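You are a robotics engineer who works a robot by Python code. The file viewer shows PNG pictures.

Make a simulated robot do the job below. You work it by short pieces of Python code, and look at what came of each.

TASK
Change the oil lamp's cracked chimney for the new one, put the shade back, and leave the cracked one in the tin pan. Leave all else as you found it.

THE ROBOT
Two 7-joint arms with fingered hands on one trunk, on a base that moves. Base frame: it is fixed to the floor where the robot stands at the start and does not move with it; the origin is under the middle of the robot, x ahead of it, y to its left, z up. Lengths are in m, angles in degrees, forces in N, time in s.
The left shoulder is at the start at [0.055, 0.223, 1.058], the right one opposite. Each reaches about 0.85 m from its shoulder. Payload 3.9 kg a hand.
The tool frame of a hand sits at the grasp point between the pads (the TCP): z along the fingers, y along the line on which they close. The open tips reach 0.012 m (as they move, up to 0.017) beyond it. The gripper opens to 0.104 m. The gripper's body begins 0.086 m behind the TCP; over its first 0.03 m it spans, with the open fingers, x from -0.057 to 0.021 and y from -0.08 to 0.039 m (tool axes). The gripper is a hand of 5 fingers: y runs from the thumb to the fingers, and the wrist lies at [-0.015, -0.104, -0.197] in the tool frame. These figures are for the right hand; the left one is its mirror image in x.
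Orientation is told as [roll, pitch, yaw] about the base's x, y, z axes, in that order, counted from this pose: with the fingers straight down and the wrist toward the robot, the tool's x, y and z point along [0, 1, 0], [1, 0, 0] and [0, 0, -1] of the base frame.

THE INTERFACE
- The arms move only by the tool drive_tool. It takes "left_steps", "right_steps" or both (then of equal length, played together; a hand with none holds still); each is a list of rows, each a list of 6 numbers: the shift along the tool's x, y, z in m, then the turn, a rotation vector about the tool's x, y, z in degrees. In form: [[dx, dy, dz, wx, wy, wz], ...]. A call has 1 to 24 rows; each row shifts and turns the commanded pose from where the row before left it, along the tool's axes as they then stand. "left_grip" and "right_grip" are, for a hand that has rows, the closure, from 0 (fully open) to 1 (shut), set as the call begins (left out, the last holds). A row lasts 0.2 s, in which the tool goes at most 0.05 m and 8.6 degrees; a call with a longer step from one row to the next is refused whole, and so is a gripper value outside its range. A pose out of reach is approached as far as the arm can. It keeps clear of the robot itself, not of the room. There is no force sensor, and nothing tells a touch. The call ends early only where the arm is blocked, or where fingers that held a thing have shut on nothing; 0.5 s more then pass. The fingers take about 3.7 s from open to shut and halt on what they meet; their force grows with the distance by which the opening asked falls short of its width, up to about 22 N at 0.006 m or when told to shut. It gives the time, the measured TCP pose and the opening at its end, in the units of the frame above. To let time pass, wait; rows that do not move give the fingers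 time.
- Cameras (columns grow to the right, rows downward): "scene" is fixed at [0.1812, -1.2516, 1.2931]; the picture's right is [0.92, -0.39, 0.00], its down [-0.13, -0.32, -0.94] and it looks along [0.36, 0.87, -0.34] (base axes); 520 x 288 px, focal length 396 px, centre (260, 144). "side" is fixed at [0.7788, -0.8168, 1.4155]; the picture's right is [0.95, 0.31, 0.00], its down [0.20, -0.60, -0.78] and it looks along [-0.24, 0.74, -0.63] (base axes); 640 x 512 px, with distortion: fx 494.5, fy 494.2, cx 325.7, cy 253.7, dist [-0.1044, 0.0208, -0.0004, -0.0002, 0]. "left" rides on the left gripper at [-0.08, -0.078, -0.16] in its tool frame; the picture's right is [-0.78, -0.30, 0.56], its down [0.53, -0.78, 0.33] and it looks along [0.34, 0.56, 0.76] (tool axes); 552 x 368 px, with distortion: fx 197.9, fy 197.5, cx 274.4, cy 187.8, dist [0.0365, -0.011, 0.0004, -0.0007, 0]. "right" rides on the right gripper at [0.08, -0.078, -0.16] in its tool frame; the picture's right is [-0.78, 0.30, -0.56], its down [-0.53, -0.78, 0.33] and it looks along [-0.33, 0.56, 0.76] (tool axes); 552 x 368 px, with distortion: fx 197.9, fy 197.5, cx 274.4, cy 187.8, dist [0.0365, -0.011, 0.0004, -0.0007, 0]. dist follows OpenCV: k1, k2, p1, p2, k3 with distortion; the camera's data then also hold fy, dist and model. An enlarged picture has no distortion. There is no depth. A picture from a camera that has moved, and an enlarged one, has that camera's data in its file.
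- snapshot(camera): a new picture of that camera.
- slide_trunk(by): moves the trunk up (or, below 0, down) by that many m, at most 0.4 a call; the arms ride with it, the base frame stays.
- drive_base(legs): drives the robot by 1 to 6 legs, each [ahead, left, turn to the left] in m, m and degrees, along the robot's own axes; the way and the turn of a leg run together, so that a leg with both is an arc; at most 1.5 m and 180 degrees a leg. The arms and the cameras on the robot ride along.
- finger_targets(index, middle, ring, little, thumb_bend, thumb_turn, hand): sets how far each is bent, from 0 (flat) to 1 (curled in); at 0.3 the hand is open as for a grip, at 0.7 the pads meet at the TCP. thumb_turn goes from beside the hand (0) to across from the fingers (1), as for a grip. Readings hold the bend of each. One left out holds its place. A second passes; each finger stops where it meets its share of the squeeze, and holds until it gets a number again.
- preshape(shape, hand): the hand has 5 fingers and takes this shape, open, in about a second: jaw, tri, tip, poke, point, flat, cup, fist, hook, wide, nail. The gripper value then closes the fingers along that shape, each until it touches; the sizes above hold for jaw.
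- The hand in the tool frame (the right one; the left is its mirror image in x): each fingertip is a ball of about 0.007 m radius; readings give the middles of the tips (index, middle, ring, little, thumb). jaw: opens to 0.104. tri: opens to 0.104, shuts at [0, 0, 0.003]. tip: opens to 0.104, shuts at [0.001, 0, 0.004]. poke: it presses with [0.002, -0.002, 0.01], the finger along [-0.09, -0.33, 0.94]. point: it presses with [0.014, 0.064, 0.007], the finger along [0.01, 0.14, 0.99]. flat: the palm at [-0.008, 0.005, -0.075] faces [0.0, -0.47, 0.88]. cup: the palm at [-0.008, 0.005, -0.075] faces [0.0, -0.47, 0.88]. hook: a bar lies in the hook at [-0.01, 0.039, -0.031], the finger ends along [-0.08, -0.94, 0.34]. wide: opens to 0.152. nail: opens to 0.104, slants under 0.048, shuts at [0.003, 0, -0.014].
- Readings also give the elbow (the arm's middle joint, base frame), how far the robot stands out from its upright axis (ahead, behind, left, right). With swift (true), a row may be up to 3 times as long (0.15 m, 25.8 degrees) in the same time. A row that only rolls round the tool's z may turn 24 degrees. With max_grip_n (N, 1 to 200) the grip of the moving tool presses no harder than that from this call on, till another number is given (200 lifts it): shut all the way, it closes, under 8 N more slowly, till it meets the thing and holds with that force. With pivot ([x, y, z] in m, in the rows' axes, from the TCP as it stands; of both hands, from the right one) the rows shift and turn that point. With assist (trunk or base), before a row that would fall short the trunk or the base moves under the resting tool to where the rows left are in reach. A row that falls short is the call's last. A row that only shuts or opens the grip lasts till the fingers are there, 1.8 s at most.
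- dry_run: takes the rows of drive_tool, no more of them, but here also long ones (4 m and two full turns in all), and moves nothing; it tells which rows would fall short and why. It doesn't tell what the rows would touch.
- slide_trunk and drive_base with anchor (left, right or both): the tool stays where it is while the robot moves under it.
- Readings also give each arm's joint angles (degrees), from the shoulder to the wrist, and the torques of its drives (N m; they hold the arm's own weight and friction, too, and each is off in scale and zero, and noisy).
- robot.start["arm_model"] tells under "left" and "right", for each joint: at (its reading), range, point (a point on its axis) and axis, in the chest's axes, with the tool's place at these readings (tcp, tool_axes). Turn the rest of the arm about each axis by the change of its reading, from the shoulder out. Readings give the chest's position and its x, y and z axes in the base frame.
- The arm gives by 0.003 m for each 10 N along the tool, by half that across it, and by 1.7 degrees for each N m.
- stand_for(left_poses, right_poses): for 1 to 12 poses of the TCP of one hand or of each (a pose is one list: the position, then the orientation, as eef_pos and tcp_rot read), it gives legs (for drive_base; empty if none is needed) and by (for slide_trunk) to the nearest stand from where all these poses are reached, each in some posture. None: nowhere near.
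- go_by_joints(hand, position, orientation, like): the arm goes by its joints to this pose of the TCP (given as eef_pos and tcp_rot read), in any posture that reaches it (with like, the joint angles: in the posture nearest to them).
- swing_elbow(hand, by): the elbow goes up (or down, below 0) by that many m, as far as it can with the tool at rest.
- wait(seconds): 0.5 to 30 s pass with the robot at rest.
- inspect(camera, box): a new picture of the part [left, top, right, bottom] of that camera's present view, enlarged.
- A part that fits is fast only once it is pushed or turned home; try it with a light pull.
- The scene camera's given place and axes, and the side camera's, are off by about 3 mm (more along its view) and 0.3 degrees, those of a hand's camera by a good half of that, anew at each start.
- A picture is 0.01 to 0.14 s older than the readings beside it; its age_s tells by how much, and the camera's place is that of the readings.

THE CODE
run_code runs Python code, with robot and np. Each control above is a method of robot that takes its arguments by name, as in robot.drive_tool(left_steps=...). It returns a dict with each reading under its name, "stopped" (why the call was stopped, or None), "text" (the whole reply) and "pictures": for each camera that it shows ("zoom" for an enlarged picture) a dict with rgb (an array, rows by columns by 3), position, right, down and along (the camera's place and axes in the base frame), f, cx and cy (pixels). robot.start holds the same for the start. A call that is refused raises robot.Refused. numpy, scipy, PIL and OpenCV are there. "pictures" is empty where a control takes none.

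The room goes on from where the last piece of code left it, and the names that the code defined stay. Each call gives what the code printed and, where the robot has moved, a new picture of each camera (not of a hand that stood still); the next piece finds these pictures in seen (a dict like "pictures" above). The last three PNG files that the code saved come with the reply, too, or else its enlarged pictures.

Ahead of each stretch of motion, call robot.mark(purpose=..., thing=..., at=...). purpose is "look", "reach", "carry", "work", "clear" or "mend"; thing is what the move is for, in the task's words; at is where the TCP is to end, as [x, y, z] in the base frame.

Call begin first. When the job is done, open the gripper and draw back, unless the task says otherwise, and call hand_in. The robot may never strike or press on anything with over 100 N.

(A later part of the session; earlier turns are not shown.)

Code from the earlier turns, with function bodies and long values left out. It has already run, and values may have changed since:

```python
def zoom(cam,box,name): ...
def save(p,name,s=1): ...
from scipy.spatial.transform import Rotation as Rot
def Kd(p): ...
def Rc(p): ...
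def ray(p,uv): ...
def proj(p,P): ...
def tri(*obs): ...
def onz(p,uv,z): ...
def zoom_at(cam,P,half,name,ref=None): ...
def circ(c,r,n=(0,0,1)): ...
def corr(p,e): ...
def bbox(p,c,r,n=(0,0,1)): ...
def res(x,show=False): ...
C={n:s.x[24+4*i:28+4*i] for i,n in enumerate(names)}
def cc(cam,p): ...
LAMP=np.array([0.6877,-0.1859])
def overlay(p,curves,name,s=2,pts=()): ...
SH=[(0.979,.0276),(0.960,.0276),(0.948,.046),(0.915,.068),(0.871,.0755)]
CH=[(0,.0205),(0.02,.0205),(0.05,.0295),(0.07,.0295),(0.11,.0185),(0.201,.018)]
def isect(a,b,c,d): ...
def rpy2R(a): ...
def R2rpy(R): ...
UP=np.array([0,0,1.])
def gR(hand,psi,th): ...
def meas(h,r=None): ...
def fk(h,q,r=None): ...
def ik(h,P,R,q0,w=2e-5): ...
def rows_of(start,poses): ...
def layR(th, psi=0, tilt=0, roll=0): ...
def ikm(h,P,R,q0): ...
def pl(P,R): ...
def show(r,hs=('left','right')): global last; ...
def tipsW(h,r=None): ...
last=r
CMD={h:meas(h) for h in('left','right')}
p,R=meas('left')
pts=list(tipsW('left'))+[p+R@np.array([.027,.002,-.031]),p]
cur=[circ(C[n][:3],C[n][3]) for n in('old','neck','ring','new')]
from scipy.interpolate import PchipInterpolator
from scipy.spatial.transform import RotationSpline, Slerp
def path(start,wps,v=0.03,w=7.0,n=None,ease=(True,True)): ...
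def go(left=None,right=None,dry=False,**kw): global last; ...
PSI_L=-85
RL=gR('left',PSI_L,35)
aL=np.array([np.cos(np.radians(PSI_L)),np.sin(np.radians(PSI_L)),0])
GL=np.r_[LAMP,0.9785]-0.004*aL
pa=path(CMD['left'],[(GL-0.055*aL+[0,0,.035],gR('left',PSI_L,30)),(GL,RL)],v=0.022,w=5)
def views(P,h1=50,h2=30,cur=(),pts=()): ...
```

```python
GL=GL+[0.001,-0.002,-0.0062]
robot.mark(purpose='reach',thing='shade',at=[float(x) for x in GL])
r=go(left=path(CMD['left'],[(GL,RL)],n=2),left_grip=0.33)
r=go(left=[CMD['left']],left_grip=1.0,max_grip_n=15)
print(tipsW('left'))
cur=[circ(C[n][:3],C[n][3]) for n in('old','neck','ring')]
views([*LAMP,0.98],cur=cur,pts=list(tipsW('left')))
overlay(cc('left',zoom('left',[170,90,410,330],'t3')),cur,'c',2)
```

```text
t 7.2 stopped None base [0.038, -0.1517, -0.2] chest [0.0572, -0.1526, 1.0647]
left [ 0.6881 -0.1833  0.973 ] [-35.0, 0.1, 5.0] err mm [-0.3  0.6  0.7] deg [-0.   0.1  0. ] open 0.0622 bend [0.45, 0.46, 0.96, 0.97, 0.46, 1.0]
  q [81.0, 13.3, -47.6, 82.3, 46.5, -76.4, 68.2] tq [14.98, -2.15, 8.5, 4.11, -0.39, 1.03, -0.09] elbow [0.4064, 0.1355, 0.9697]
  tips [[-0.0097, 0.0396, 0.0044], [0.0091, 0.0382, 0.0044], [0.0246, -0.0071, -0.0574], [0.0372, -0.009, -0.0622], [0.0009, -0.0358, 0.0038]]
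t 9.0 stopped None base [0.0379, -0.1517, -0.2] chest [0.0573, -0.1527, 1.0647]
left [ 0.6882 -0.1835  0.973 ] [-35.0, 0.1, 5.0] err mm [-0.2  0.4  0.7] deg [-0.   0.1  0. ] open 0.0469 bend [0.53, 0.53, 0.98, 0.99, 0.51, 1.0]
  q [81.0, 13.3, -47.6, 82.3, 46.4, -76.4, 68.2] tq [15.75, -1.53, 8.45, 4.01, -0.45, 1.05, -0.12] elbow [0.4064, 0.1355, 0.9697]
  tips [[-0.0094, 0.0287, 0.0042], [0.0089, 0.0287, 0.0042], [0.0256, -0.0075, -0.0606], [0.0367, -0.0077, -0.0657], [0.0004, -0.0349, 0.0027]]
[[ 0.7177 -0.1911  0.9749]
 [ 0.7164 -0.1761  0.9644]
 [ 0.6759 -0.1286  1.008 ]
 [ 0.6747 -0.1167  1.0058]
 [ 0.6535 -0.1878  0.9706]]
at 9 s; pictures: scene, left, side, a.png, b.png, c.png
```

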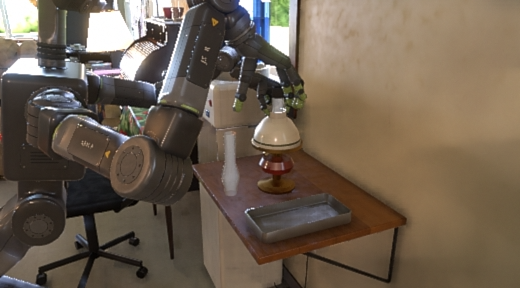

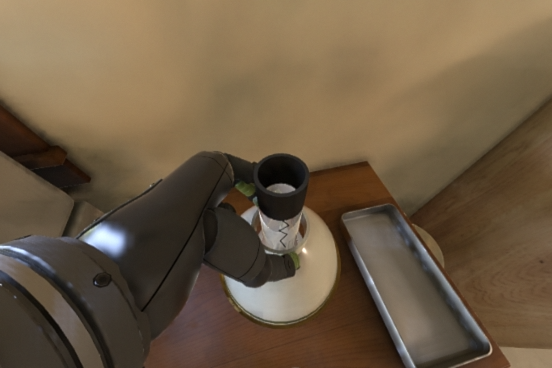

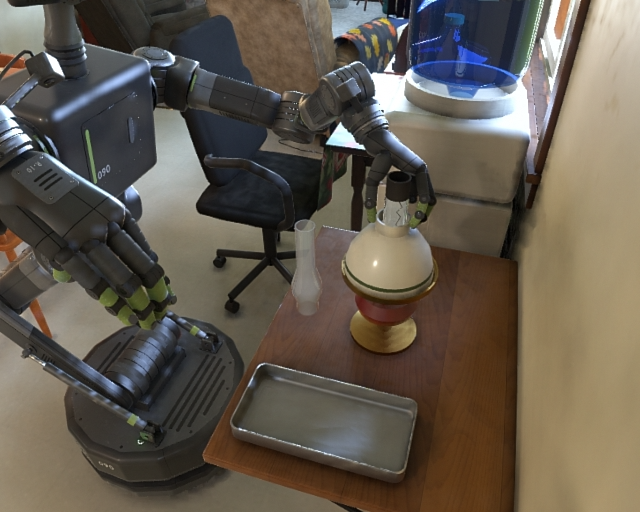

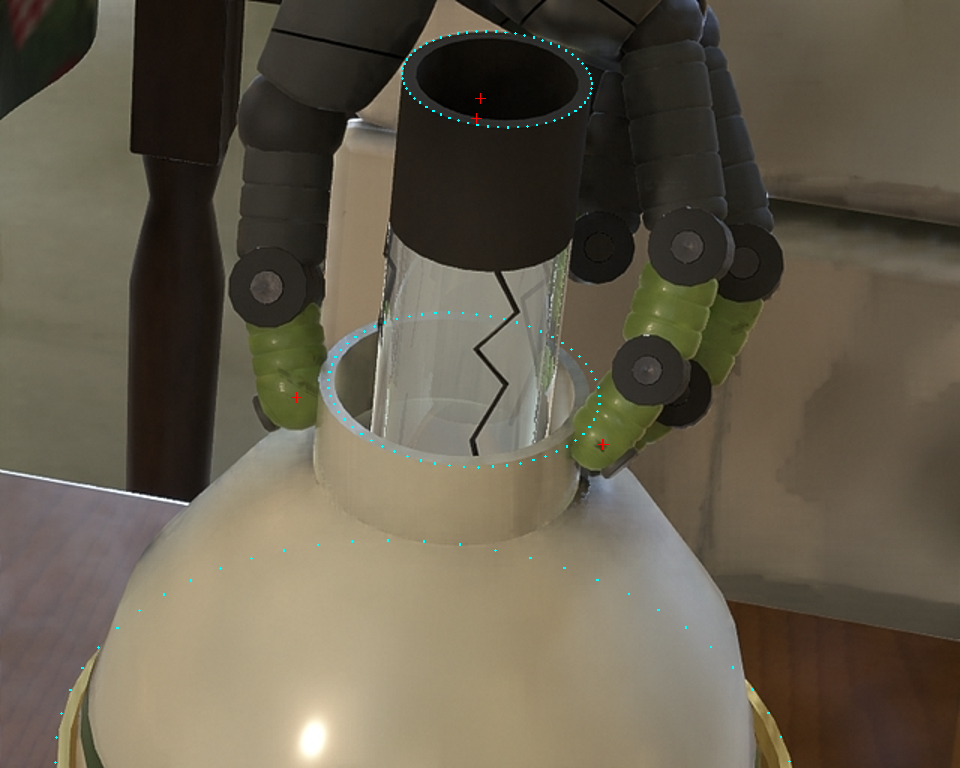

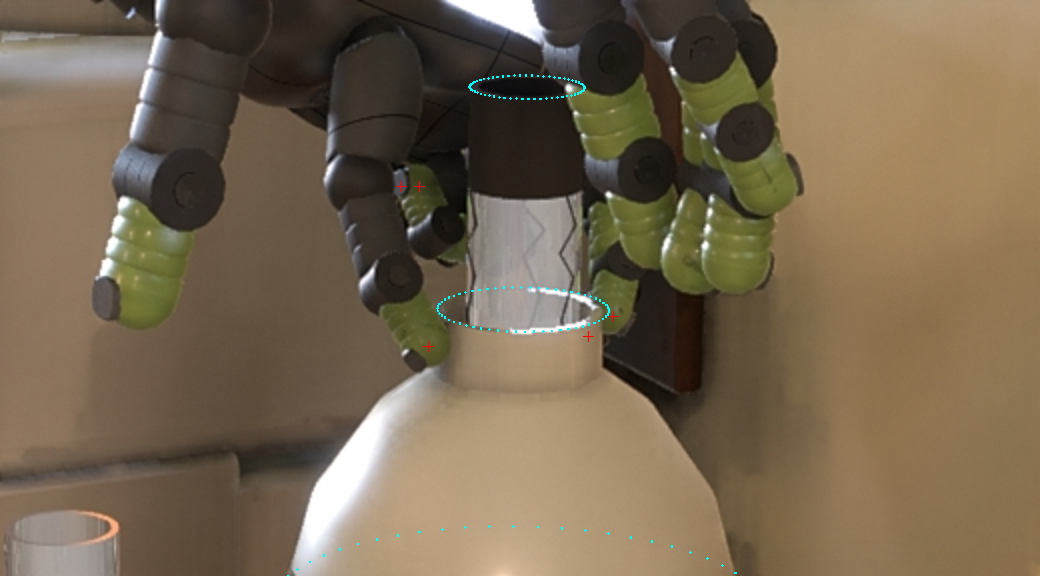

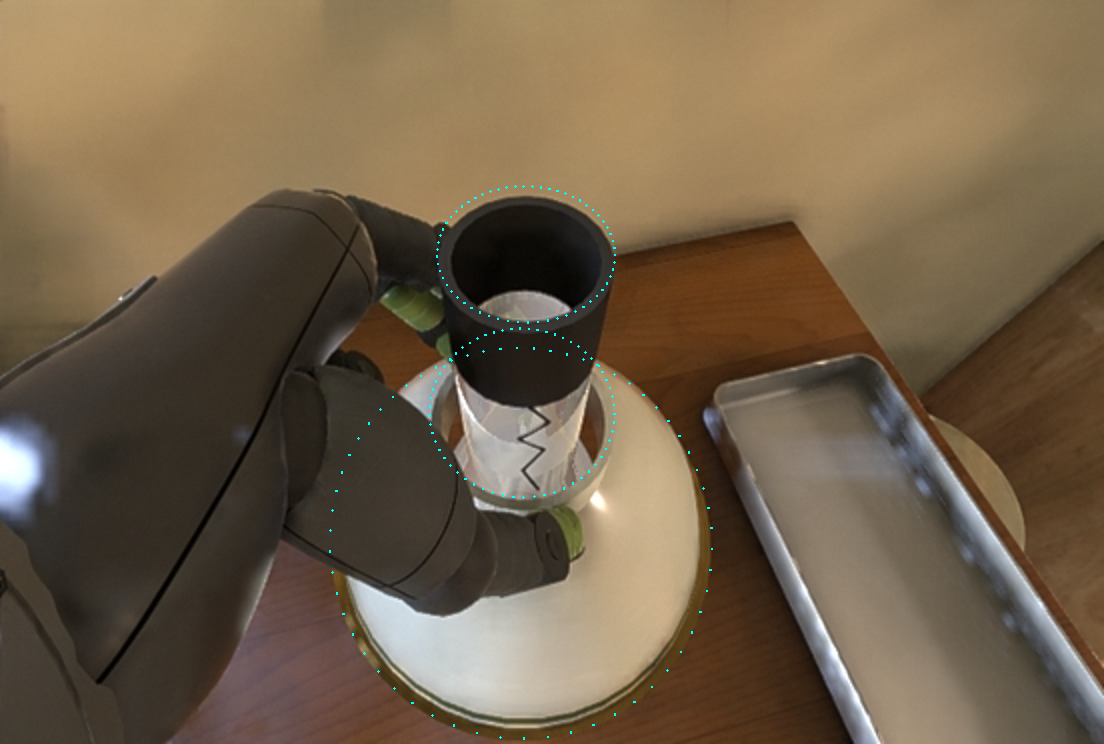

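```python
robot.mark(purpose='carry',thing='shade',at=[float(x) for x in GL+[0,0,0.21]])
r=go(left=path(CMD['left'],[(GL+[0.0005,0,0.05],RL)],v=0.012))
print(tipsW('left'))
cur=[circ(C[n][:3],C[n][3]) for n in('old','ring')]+[circ([*LAMP,z+.05],rr) for z,rr in (SH[0],SH[-1])]
views([*LAMP,0.96],h1=75,h2=40,cur=cur)
overlay(cc('left',zoom('left',[170,90,410,330],'t3')),cur,'c',2)
```

```text
t 10.8 stopped None base [0.038, -0.1517, -0.2] chest [0.0575, -0.1527, 1.0647]
left [ 0.6872 -0.1831  1.0213] [-35.0, 0.1, 5.0] err mm [-1.7  0.8 -1. ] deg [-0.   0.1  0. ] open 0.0463 bend [0.53, 0.53, 1.0, 1.0, 0.51, 1.0]
  q [86.4, 11.7, -45.5, 79.8, 48.8, -80.6, 67.4] tq [17.01, -1.58, 9.43, 4.86, -0.4, 1.3, -0.03] elbow [0.413, 0.1265, 0.9989]
  tips [[-0.0094, 0.0287, 0.0042], [0.0089, 0.0287, 0.0042], [0.0249, -0.0048, -0.0653], [0.0375, -0.0059, -0.0701], [0.0004, -0.0349, 0.0027]]
[[ 0.7167 -0.1907  1.0232]
 [ 0.7154 -0.1757  1.0127]
 [ 0.6774 -0.1259  1.0605]
 [ 0.6752 -0.113   1.0572]
 [ 0.6525 -0.1874  1.0189]]
at 11 s; pictures: scene, left, side, a.png, b.png, c.png
```

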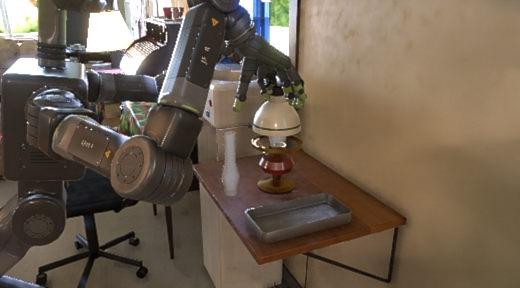

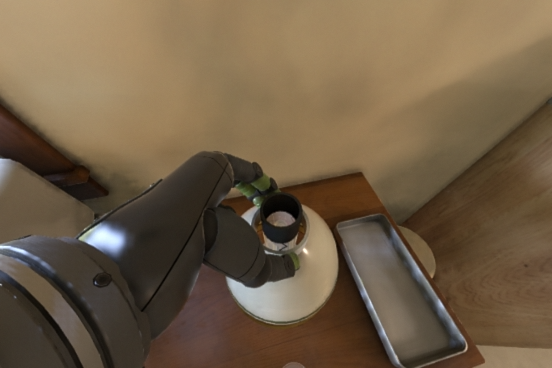

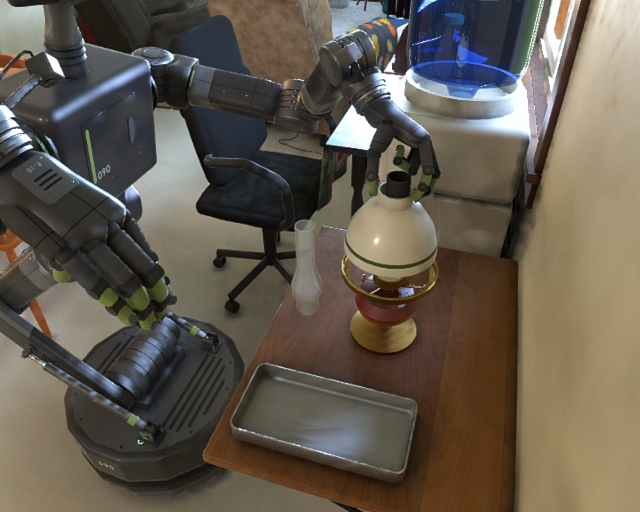

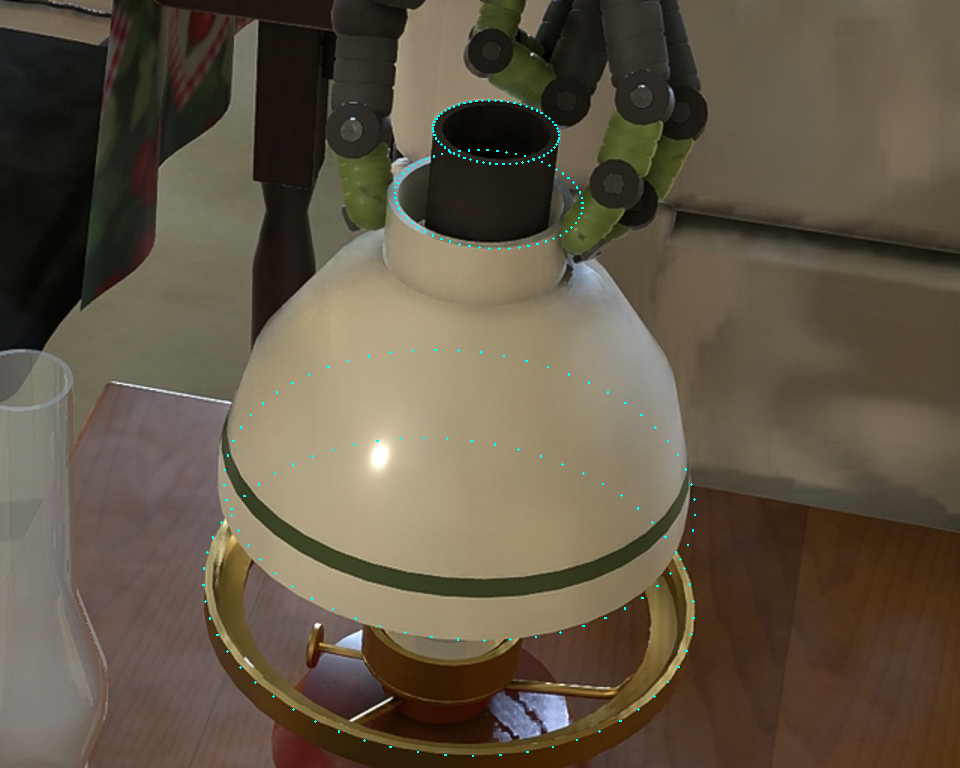

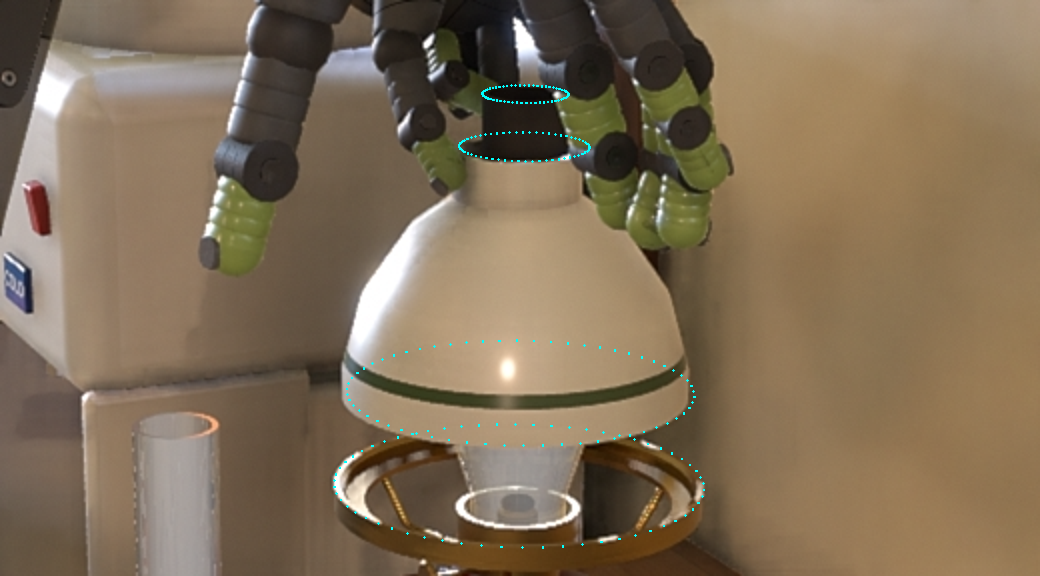

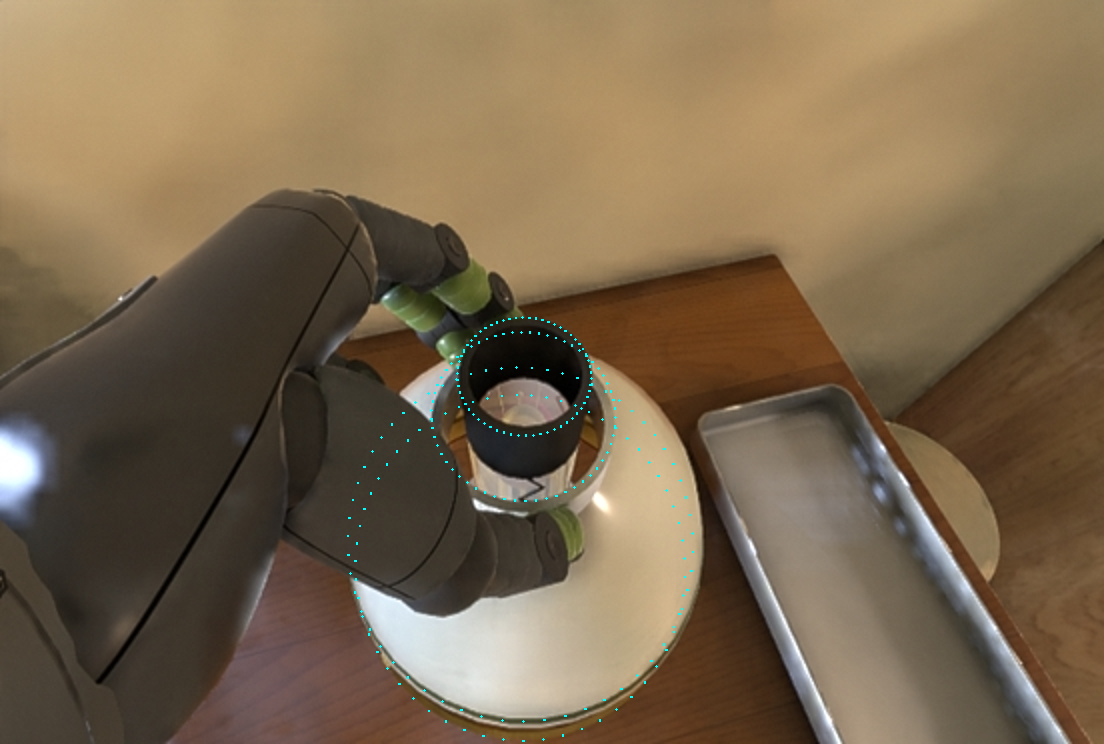

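```python
def av(psi): return np.array([np.cos(np.radians(psi)),np.sin(np.radians(psi)),0])
HI=GL+[0.002,0,0.208]
HOLD=np.array([0.62,0.03,HI[2]])
pL=path(CMD['left'],[(GL+[0.002,0,0.09],RL),(GL+[0.002,0,0.197],RL),(HI+[-0.008,0.03,0],RL),(HOLD,RL)],v=0.024)
THC=70;PSI_O=75;RO=gR('right',PSI_O,THC)
GO=np.r_[LAMP,0.984]-RO@np.array([0,0,0.003])
pR=path(CMD['right'],[(GO-0.09*av(PSI_O)+[0,0,0.012],gR('right',PSI_O,THC-5)),(GO,RO)],n=24)
print(len(pL));pL=pL+[pL[-1]]*(24-len(pL))
for a,b in zip(pL,pR):print(a[0],b[0])
r=go(left=pL,right=pR,dry=True)
```

```text
18
[ 0.6893 -0.1839  1.0305] [ 0.4877 -0.5581  1.1013]
[ 0.69   -0.1839  1.0468] [ 0.4969 -0.5488  1.0957]
[ 0.6904 -0.1839  1.0701] [ 0.5098 -0.5352  1.0878]
[ 0.6904 -0.1839  1.0934] [ 0.5223 -0.5211  1.0801]
[ 0.6904 -0.1839  1.1167] [ 0.5346 -0.5066  1.0726]
[ 0.6904 -0.1839  1.14  ] [ 0.5465 -0.4917  1.0654]
[ 0.6904 -0.1839  1.1634] [ 0.558  -0.4765  1.0584]
[ 0.6867 -0.1698  1.1776] [ 0.5692 -0.4608  1.0516]
[ 0.6805 -0.1476  1.1803] [ 0.58   -0.4448  1.0451]
[ 0.6739 -0.1253  1.1803] [ 0.5904 -0.4284  1.0389]
[ 0.667  -0.103   1.1803] [ 0.6005 -0.4117  1.033 ]
[ 0.6599 -0.0808  1.1803] [ 0.6101 -0.3947  1.0273]
[ 0.6525 -0.0587  1.1803] [ 0.6194 -0.3774  1.0219]
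[ 0.6449 -0.0366  1.1803] [ 0.6282 -0.3598  1.0168]
[ 0.637  -0.0147  1.1803] [ 0.6367 -0.3419  1.0119]
[0.6289 0.0072 1.1803] [ 0.6447 -0.3237  1.0074]
[0.623  0.0224 1.1803] [ 0.6524 -0.3053  1.0032]
[0.62   0.03   1.1803] [ 0.6596 -0.2867  0.9992]
[0.62   0.03   1.1803] [ 0.6664 -0.2678  0.9956]
[0.62   0.03   1.1803] [ 0.6724 -0.2486  0.9924]
[0.62   0.03   1.1803] [ 0.6777 -0.2291  0.9897]
[0.62   0.03   1.1803] [ 0.6824 -0.2094  0.9872]
[0.62   0.03   1.1803] [ 0.6855 -0.1956  0.9857]
[0.62   0.03   1.1803] [ 0.687  -0.1886  0.985 ]
dry 24 every row is in reach
left fingertips at the last pose, as now bent (base frame): [[0.649, 0.023, 1.182], [0.648, 0.038, 1.172], [0.609, 0.088, 1.219], [0.607, 0.1, 1.216], [0.585, 0.026, 1.178]]
right fingertips at the last pose, as now bent (base frame): [[0.744, -0.198, 0.99], [0.744, -0.203, 0.974], [0.742, -0.212, 0.959], [0.734, -0.234, 0.951], [0.631, -0.17, 0.985]]
at 11 s; pictures: scene, side
```

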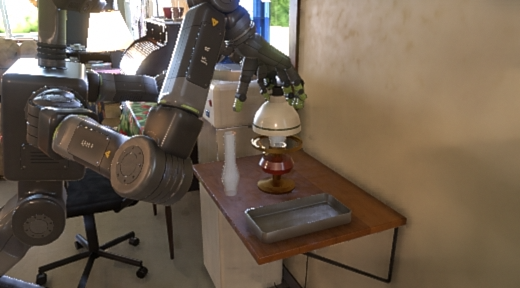

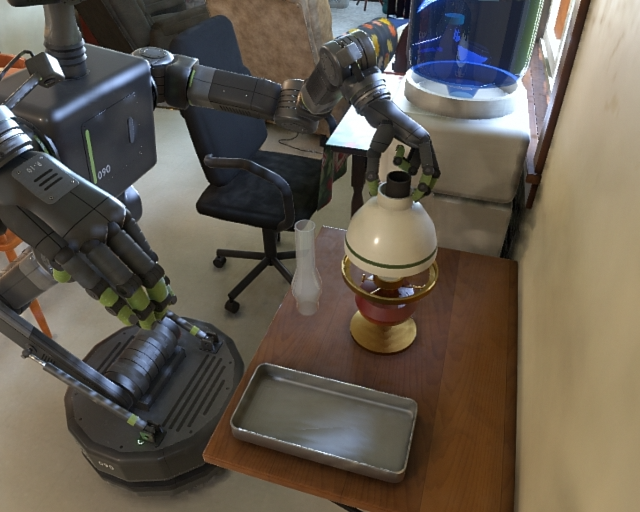

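```python
robot.mark(purpose='carry',thing='shade',at=[float(x) for x in HOLD])
last=robot.preshape(shape='tri',hand='right')
r=go(left=pL,right=pR,right_grip=0.35)
print(tipsW('right'))
cur=[circ(C[n][:3],C[n][3]) for n in('old','ring')]
views([*LAMP,0.94],h1=75,h2=42,cur=cur,pts=list(tipsW('right')))
overlay(cc('right',zoom('right',[150,90,410,360],'t3')),cur,'c',2)
```

```text
t 17.8 stopped None base [0.038, -0.1517, -0.2] chest [0.0579, -0.1502, 1.0625]
left [0.618  0.0306 1.1808] [-35.0, 0.1, 5.0] err mm [-2.   0.6  0.5] deg [-0.   0.1  0. ] open 0.0463 bend [0.53, 0.53, 1.0, 1.0, 0.51, 1.0]
  q [98.9, 32.1, -28.9, 83.4, 68.9, -101.6, 55.3] tq [14.71, -1.78, 7.65, 2.43, -0.33, 1.4, 0.02] elbow [0.3758, 0.24, 1.0758]
  tips [[-0.0094, 0.0287, 0.0042], [0.0089, 0.0287, 0.0042], [0.0248, -0.0038, -0.065], [0.0368, -0.0054, -0.07], [0.0004, -0.0349, 0.0027]]
right [ 0.6891 -0.1867  0.9848] [69.8, -0.1, -15.0] err mm [ 2.1  1.9 -0.2] deg [-0.2 -0.  -0. ] open 0.0674 bend [0.44, 0.44, 0.95, 0.96, 0.44, 0.99]
  q [57.3, 23.5, -30.1, 98.9, 44.2, -52.8, 81.4] tq [16.48, 1.99, 4.53, 7.66, -0.13, 1.35, 0.17] elbow [0.3338, -0.4932, 0.8698]
  tips [[0.0092, 0.0412, 0.0033], [-0.009, 0.0417, 0.0044], [-0.0256, -0.0073, -0.0558], [-0.0373, -0.0077, -0.062], [0.0002, -0.0413, 0.0031]]
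[[ 0.7305 -0.1913  0.9924]
 [ 0.7297 -0.1965  0.9749]
 [ 0.6662 -0.2439  0.98  ]
 [ 0.6633 -0.2534  0.9712]
 [ 0.65   -0.1731  0.9838]]
at 18 s; pictures: scene, right, left, side, a.png, b.png, c.png
```

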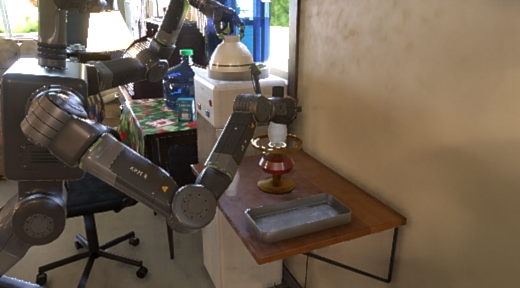

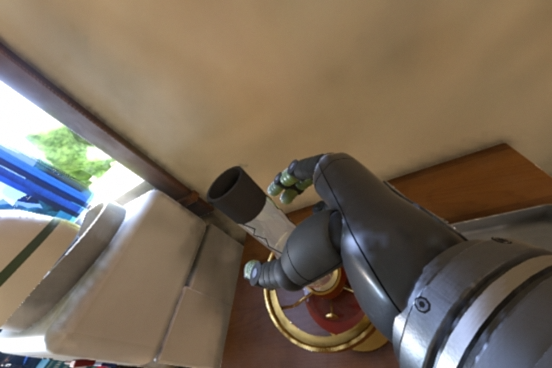

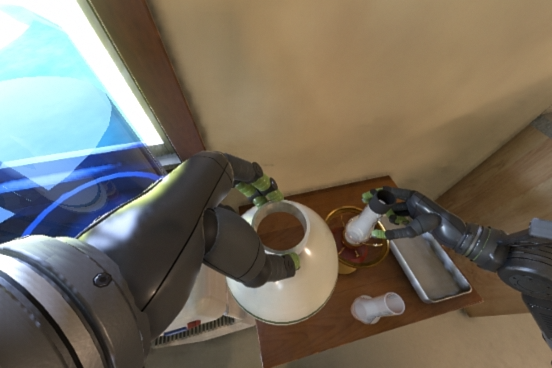

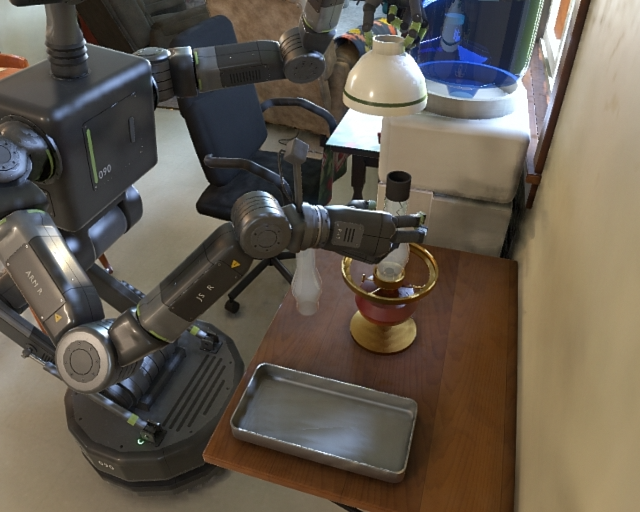

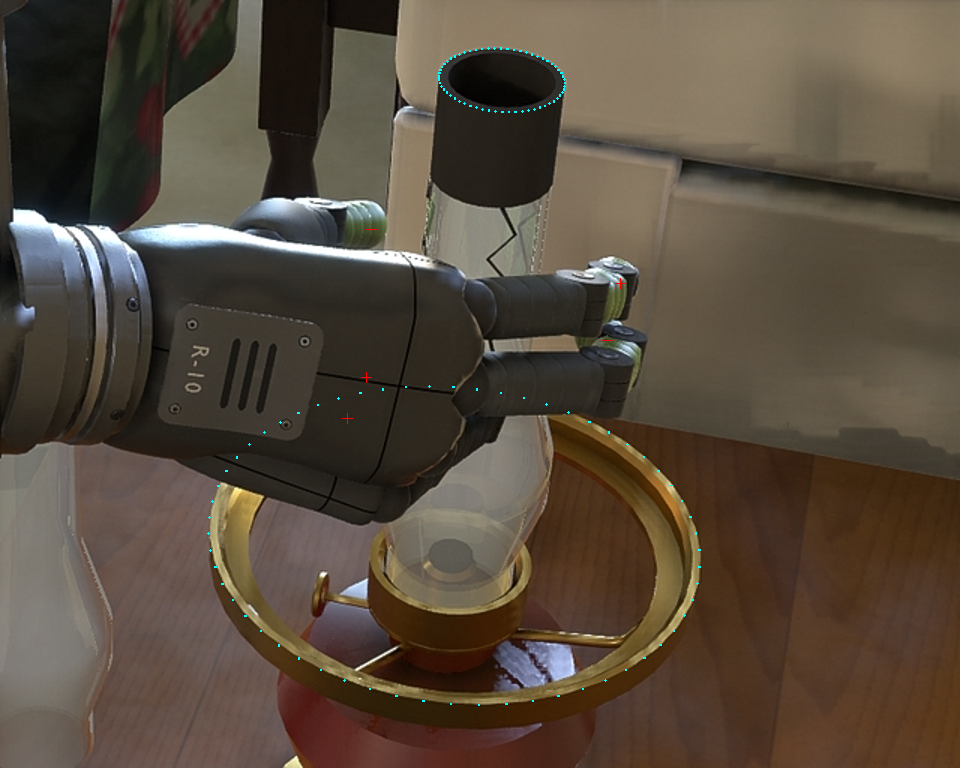

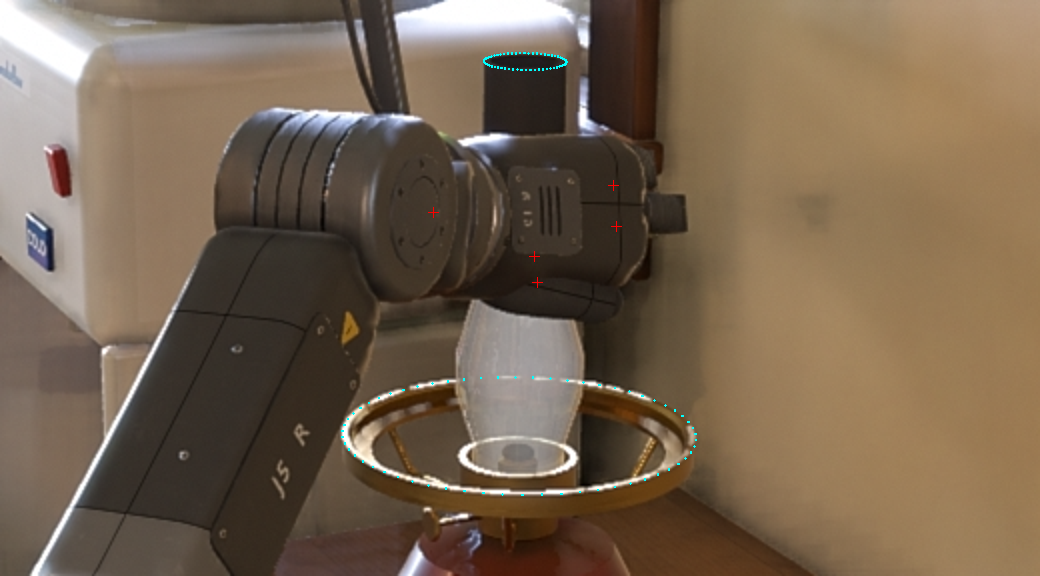

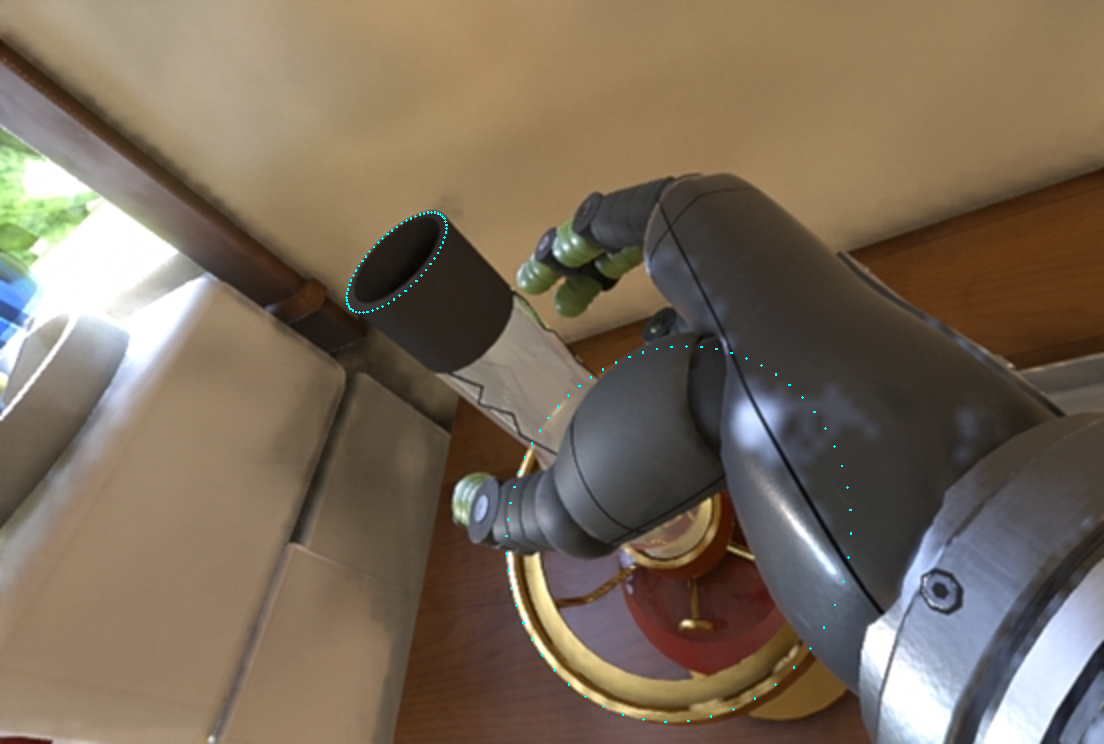

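```python
GO=GO+[-0.0018,-0.002,0]
robot.mark(purpose='reach',thing='cracked chimney',at=[float(x) for x in GO])
r=go(right=path(CMD['right'],[(GO,RO)],n=2),right_grip=0.55)
r=go(right=[CMD['right']],right_grip=1.0,max_grip_n=11)
print(tipsW('right'))
cur=[circ(C[n][:3],C[n][3]) for n in('old','ring')]
views([*LAMP,0.94],h1=75,h2=42,cur=cur,pts=list(tipsW('right')))
overlay(cc('left',zoom('left',[320,170,450,280],'t3')),cur,'c',2)
```

```text
t 18.6 stopped None base [0.038, -0.1517, -0.2] chest [0.058, -0.1502, 1.0625]
right [ 0.6867 -0.1893  0.9842] [69.8, -0.1, -15.0] err mm [ 1.5  1.3 -0.8] deg [-0.2 -0.  -0. ] open 0.0498 bend [0.51, 0.52, 0.95, 0.96, 0.5, 1.0]
  q [57.1, 23.8, -29.9, 99.2, 44.5, -52.9, 81.3] tq [16.57, 2.12, 4.44, 7.69, -0.15, 1.37, 0.17] elbow [0.3321, -0.4958, 0.8673]
  tips [[0.0087, 0.0315, 0.0039], [-0.0092, 0.0313, 0.0042], [-0.0256, -0.0073, -0.0558], [-0.0373, -0.0077, -0.062], [-0.0002, -0.0328, 0.004]]
t 20.2 stopped None base [0.038, -0.1517, -0.2] chest [0.058, -0.1502, 1.0625]
right [ 0.6867 -0.1893  0.9841] [69.8, -0.1, -15.0] err mm [ 1.5  1.3 -0.9] deg [-0.2 -0.  -0. ] open 0.0312 bend [0.6, 0.59, 0.99, 1.0, 0.57, 1.0]
  q [57.1, 23.8, -29.9, 99.2, 44.5, -52.9, 81.3] tq [16.48, 1.74, 4.54, 7.88, -0.15, 1.44, 0.19] elbow [0.3305, -0.496, 0.8703]
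  tips [[0.0088, 0.0209, 0.0036], [-0.0087, 0.0212, 0.0044], [-0.0243, -0.0066, -0.0614], [-0.0362, -0.0076, -0.0675], [0.0002, -0.0239, 0.0024]]
[[ 0.7085 -0.1885  0.9912]
 [ 0.7075 -0.1937  0.9745]
 [ 0.6632 -0.2514  0.9825]
 [ 0.6597 -0.2606  0.9734]
 [ 0.6642 -0.1809  0.9834]]
at 20 s; pictures: scene, right, side, a.png, b.png, c.png
```

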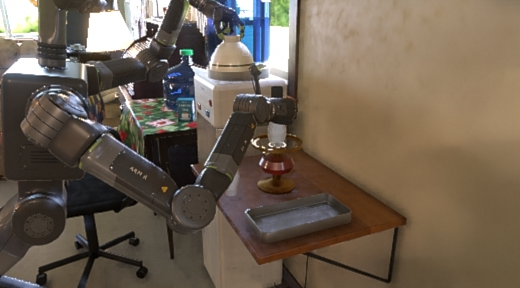

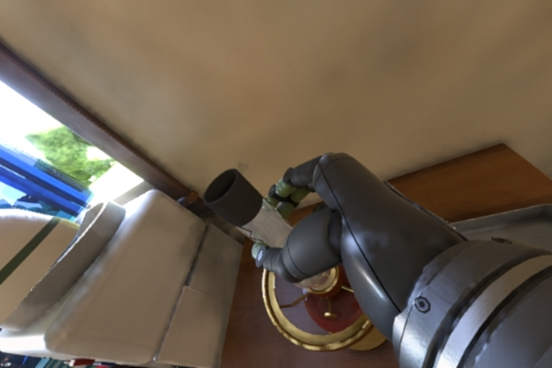

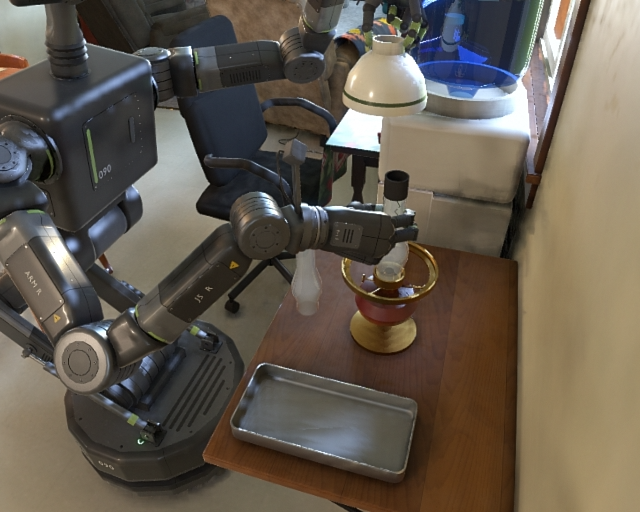

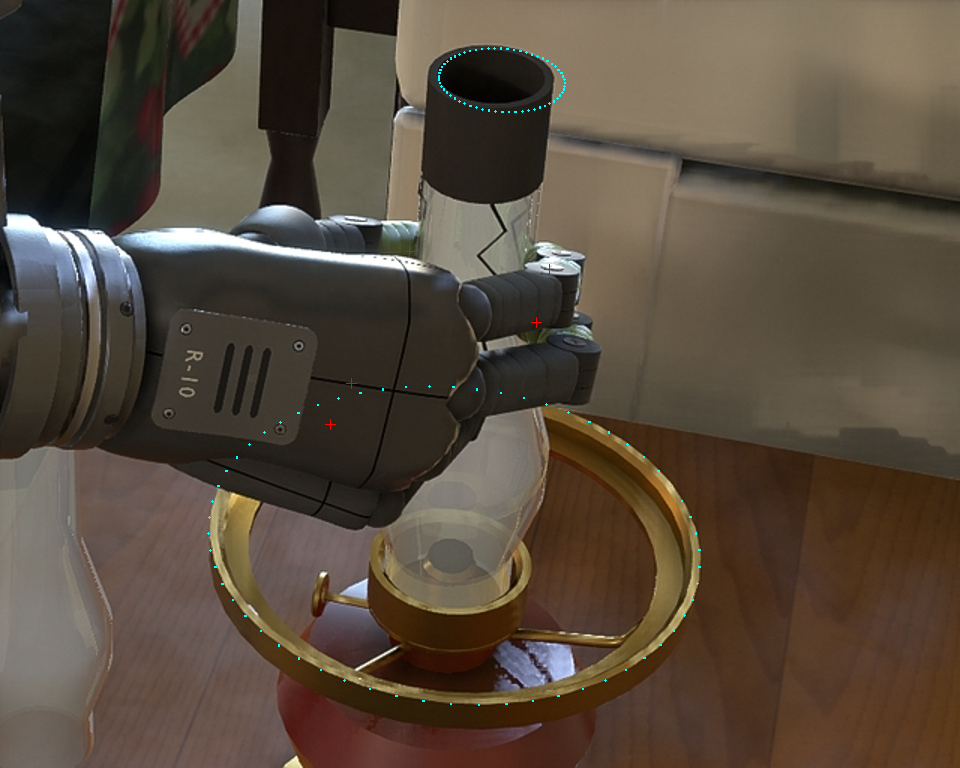

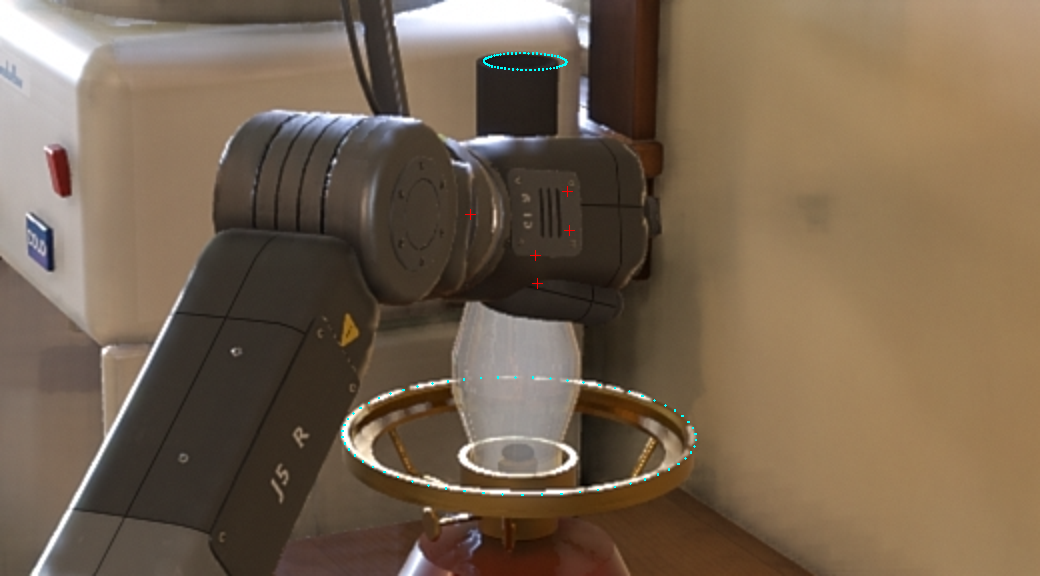

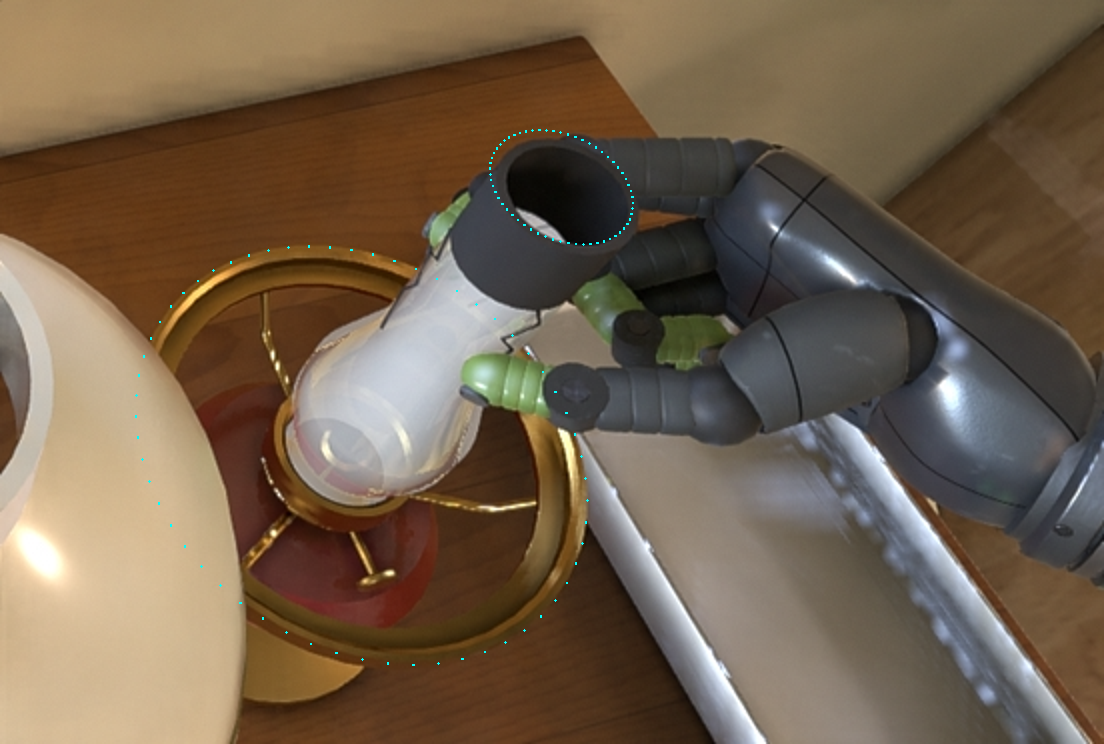

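```python
uT=RO.T@UP; cT=RO.T@(np.r_[LAMP,0.851]-meas('right')[0])   # chimney axis and base in the tool frame
RLAY=layR(THC,psi=0,tilt=-3)
PAN=np.array([0.647,-0.4135]);
GLAY=np.array([0.647-0.033,-0.4135,0.749])
ABOVE=GLAY+[0,0,0.04]
sl=Slerp([0,1],Rot.from_matrix([RO,RLAY]));S=lambda t:sl(t).as_matrix()
p1=path(CMD['right'],[(GO+[0.001,0,0.04],RO)],v=0.012,ease=(True,False))
p2=path(p1[-1],[(GO+[0.001,-0.003,0.062],RO),(GO+[-0.008,-0.05,0.07],S(.05)),(GO+[-0.035,-0.16,0.03],S(.25)),([0.622,-0.41,0.90],S(.7)),(ABOVE,RLAY)],v=0.024,w=8,ease=(False,True))
pa=p1+p2;q=np.array(last['right_joint angles'])
for P,R in pa:
    b=P+R@cT;t=P+R@(cT+0.2*uT);q,e=ik('right',P,R,q)
    print(P,'base',b.round(3),'r',np.linalg.norm(b[:2]-LAMP).round(3),'top',t.round(3),q.round(0),round(e,3))
r=go(right=pa,dry=True)
```

```text
[ 0.6853 -0.1906  0.9885] base [ 0.686 -0.187  0.855] r 0.002 top [ 0.686 -0.187  1.055] [ 58.  24. -30.  99.  45. -53.  81.] 0.0
[ 0.6854 -0.1906  0.9954] base [ 0.686 -0.187  0.862] r 0.002 top [ 0.686 -0.187  1.062] [ 58.  24. -30.  99.  45. -54.  82.] 0.0
[ 0.6857 -0.1906  1.0053] base [ 0.687 -0.187  0.872] r 0.002 top [ 0.687 -0.187  1.072] [ 60.  24. -29.  99.  46. -55.  82.] 0.0
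[ 0.6859 -0.1906  1.0151] base [ 0.687 -0.187  0.882] r 0.002 top [ 0.687 -0.187  1.082] [ 61.  24. -29.  99.  46. -56.  82.] 0.0
[ 0.6862 -0.1906  1.025 ] base [ 0.687 -0.187  0.892] r 0.001 top [ 0.687 -0.187  1.092] [ 62.  23. -29.  99.  46. -57.  83.] 0.0
[ 0.6861 -0.1942  1.0476] base [ 0.687 -0.191  0.915] r 0.005 top [ 0.687 -0.191  1.115] [ 65.  24. -29.  98.  48. -59.  83.] 0.0
[ 0.6822 -0.2161  1.0534] base [ 0.687 -0.218  0.92 ] r 0.032 top [ 0.681 -0.21   1.12 ] [ 66.  27. -27.  98.  53. -59.  77.] 0.0
[ 0.6776 -0.2388  1.055 ] base [ 0.686 -0.244  0.922] r 0.058 top [ 0.675 -0.231  1.121] [ 65.  30. -26.  98.  58. -59.  72.] 0.0
[ 0.6727 -0.2613  1.0531] base [ 0.687 -0.273  0.921] r 0.087 top [ 0.667 -0.25   1.119] [ 65.  33. -24.  97.  65. -59.  63.] 0.0
[ 0.6678 -0.2834  1.0479] base [ 0.688 -0.301  0.917] r 0.115 top [ 0.659 -0.269  1.113] [ 64.  35. -23.  96.  71. -59.  54.] 0.0
[ 0.6629 -0.3048  1.0405] base [ 0.689 -0.328  0.912] r 0.142 top [ 0.65  -0.288  1.104] [ 63.  38. -21.  95.  76. -60.  46.] 0.0
[ 0.6577 -0.3254  1.0311] base [ 0.69  -0.354  0.905] r 0.168 top [ 0.642 -0.306  1.093] [ 61.  39. -19.  93.  81. -61.  37.] 0.0
[ 0.6522 -0.3447  1.0196] base [ 0.692 -0.379  0.897] r 0.193 top [ 0.632 -0.323  1.08 ] [ 60.  41. -17.  91.  85. -63.  27.] 0.0
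[ 0.6472 -0.3584  1.0079] base [ 0.697 -0.399  0.891] r 0.213 top [ 0.622 -0.333  1.065] [ 60.  42. -17.  89.  89. -66.  16.] 0.0
[ 0.6429 -0.3695  0.9959] base [ 0.704 -0.415  0.887] r 0.23 top [ 0.612 -0.342  1.048] [ 60.  42. -16.  86.  92. -69.   6.] 0.0
[ 0.6386 -0.3799  0.9822] base [ 0.71  -0.429  0.881] r 0.244 top [ 0.602 -0.351  1.03 ] [ 60.  42. -16.  84.  94. -72.  -3.] 0.0
[ 0.6345 -0.3892  0.9673] base [ 0.717 -0.44   0.876] r 0.256 top [ 0.592 -0.359  1.01 ] [ 60.  43. -16.  83.  95. -74. -13.] 0.0
[ 0.6307 -0.3972  0.9512] base [ 0.723 -0.448  0.87 ] r 0.265 top [ 0.584 -0.368  0.989] [ 60.  43. -17.  82.  95. -77. -21.] 0.0
[ 0.6272 -0.4035  0.9343] base [ 0.728 -0.453  0.864] r 0.271 top [ 0.575 -0.375  0.966] [ 60.  43. -18.  81.  95. -79. -29.] 0.0
[ 0.6243 -0.4079  0.9167] base [ 0.734 -0.455  0.857] r 0.273 top [ 0.568 -0.381  0.942] [ 59.  43. -19.  81.  95. -80. -37.] 0.0
[ 0.6218 -0.4101  0.8987] base [ 0.738 -0.453  0.85 ] r 0.271 top [ 0.562 -0.386  0.918] [ 58.  43. -20.  81.  94. -81. -44.] 0.0
[ 0.6198 -0.4112  0.8795] base [ 0.742 -0.448  0.842] r 0.267 top [ 0.557 -0.391  0.893] [ 58.  43. -21.  82.  92. -81. -51.] 0.0
[ 0.6179 -0.4121  0.8587] base [ 0.745 -0.441  0.832] r 0.262 top [ 0.553 -0.396  0.867] [ 56.  44. -22.  83.  91. -81. -58.] 0.0
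[ 0.6162 -0.4129  0.8364] base [ 0.747 -0.433  0.821] r 0.254 top [ 0.55  -0.402  0.839] [ 55.  44. -24.  84.  89. -80. -65.] 0.0
[ 0.6149 -0.4133  0.8133] base [ 0.748 -0.424  0.808] r 0.245 top [ 0.548 -0.407  0.811] [ 53.  44. -26.  86.  86. -79. -72.] 0.0
[ 0.6143 -0.4135  0.7971] base [ 0.747 -0.417  0.798] r 0.239 top [ 0.548 -0.411  0.792] [ 52.  44. -27.  87.  84. -78. -76.] 0.0
[ 0.614  -0.4135  0.789 ] base [ 0.747 -0.413  0.792] r 0.235 top [ 0.547 -0.413  0.782] [ 51.  44. -27.  87.  83. -77. -78.] 0.0
dry 27 every row is in reach
right fingertips at the last pose, as now bent (base frame): [[0.608, -0.391, 0.783], [0.623, -0.391, 0.789], [0.613, -0.419, 0.855], [0.621, -0.419, 0.865], [0.615, -0.436, 0.787]]
at 20 s; pictures: scene, side
```

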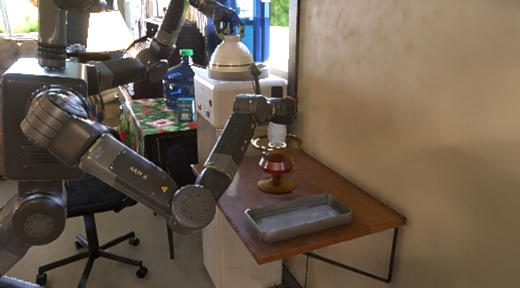

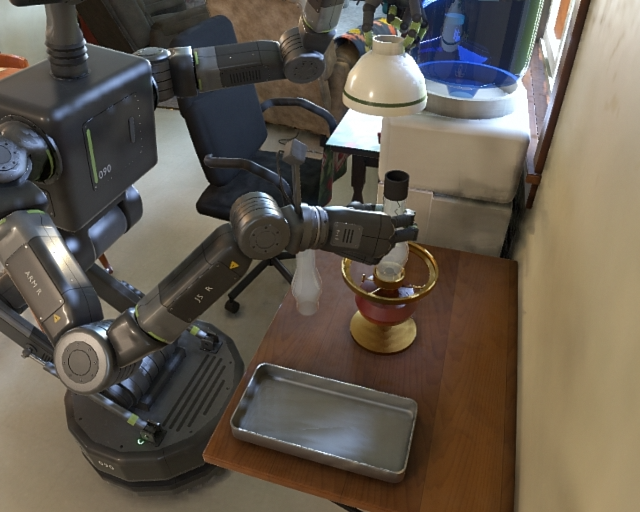

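```python
robot.mark(purpose='carry',thing='cracked chimney',at=[float(x) for x in GLAY])
r=go(right=path(CMD['right'],[(GO+[0.001,0,0.058],RO)],v=0.012))
cur=[circ(C[n][:3],C[n][3]) for n in('foot','ring')]+[circ([*LAMP,0.851+0.058+z],rr) for z,rr in (CH[0],CH[-1])]
views([*LAMP,0.98],h1=85,h2=45,cur=cur)
overlay(cc('left',zoom('left',[320,170,450,280],'t3')),cur,'c',2)
```

```text
t 22.0 stopped None base [0.038, -0.1517, -0.2] chest [0.0583, -0.1502, 1.062]
right [ 0.6873 -0.1892  1.0451] [69.8, -0.1, -15.0] err mm [1.1 1.4 2.1] deg [-0.2 -0.  -0. ] open 0.0309 bend [0.6, 0.59, 1.0, 1.0, 0.57, 1.0]
  q [65.1, 23.4, -29.6, 98.6, 46.7, -59.1, 83.9] tq [17.56, 1.15, 4.76, 6.75, -0.2, 1.46, 0.21] elbow [0.3553, -0.492, 0.8995]
  tips [[0.0088, 0.0209, 0.0036], [-0.0087, 0.0212, 0.0044], [-0.0254, -0.0055, -0.0649], [-0.0368, -0.006, -0.0698], [0.0002, -0.0239, 0.0024]]
at 22 s; pictures: scene, right, side, a.png, b.png, c.png
```

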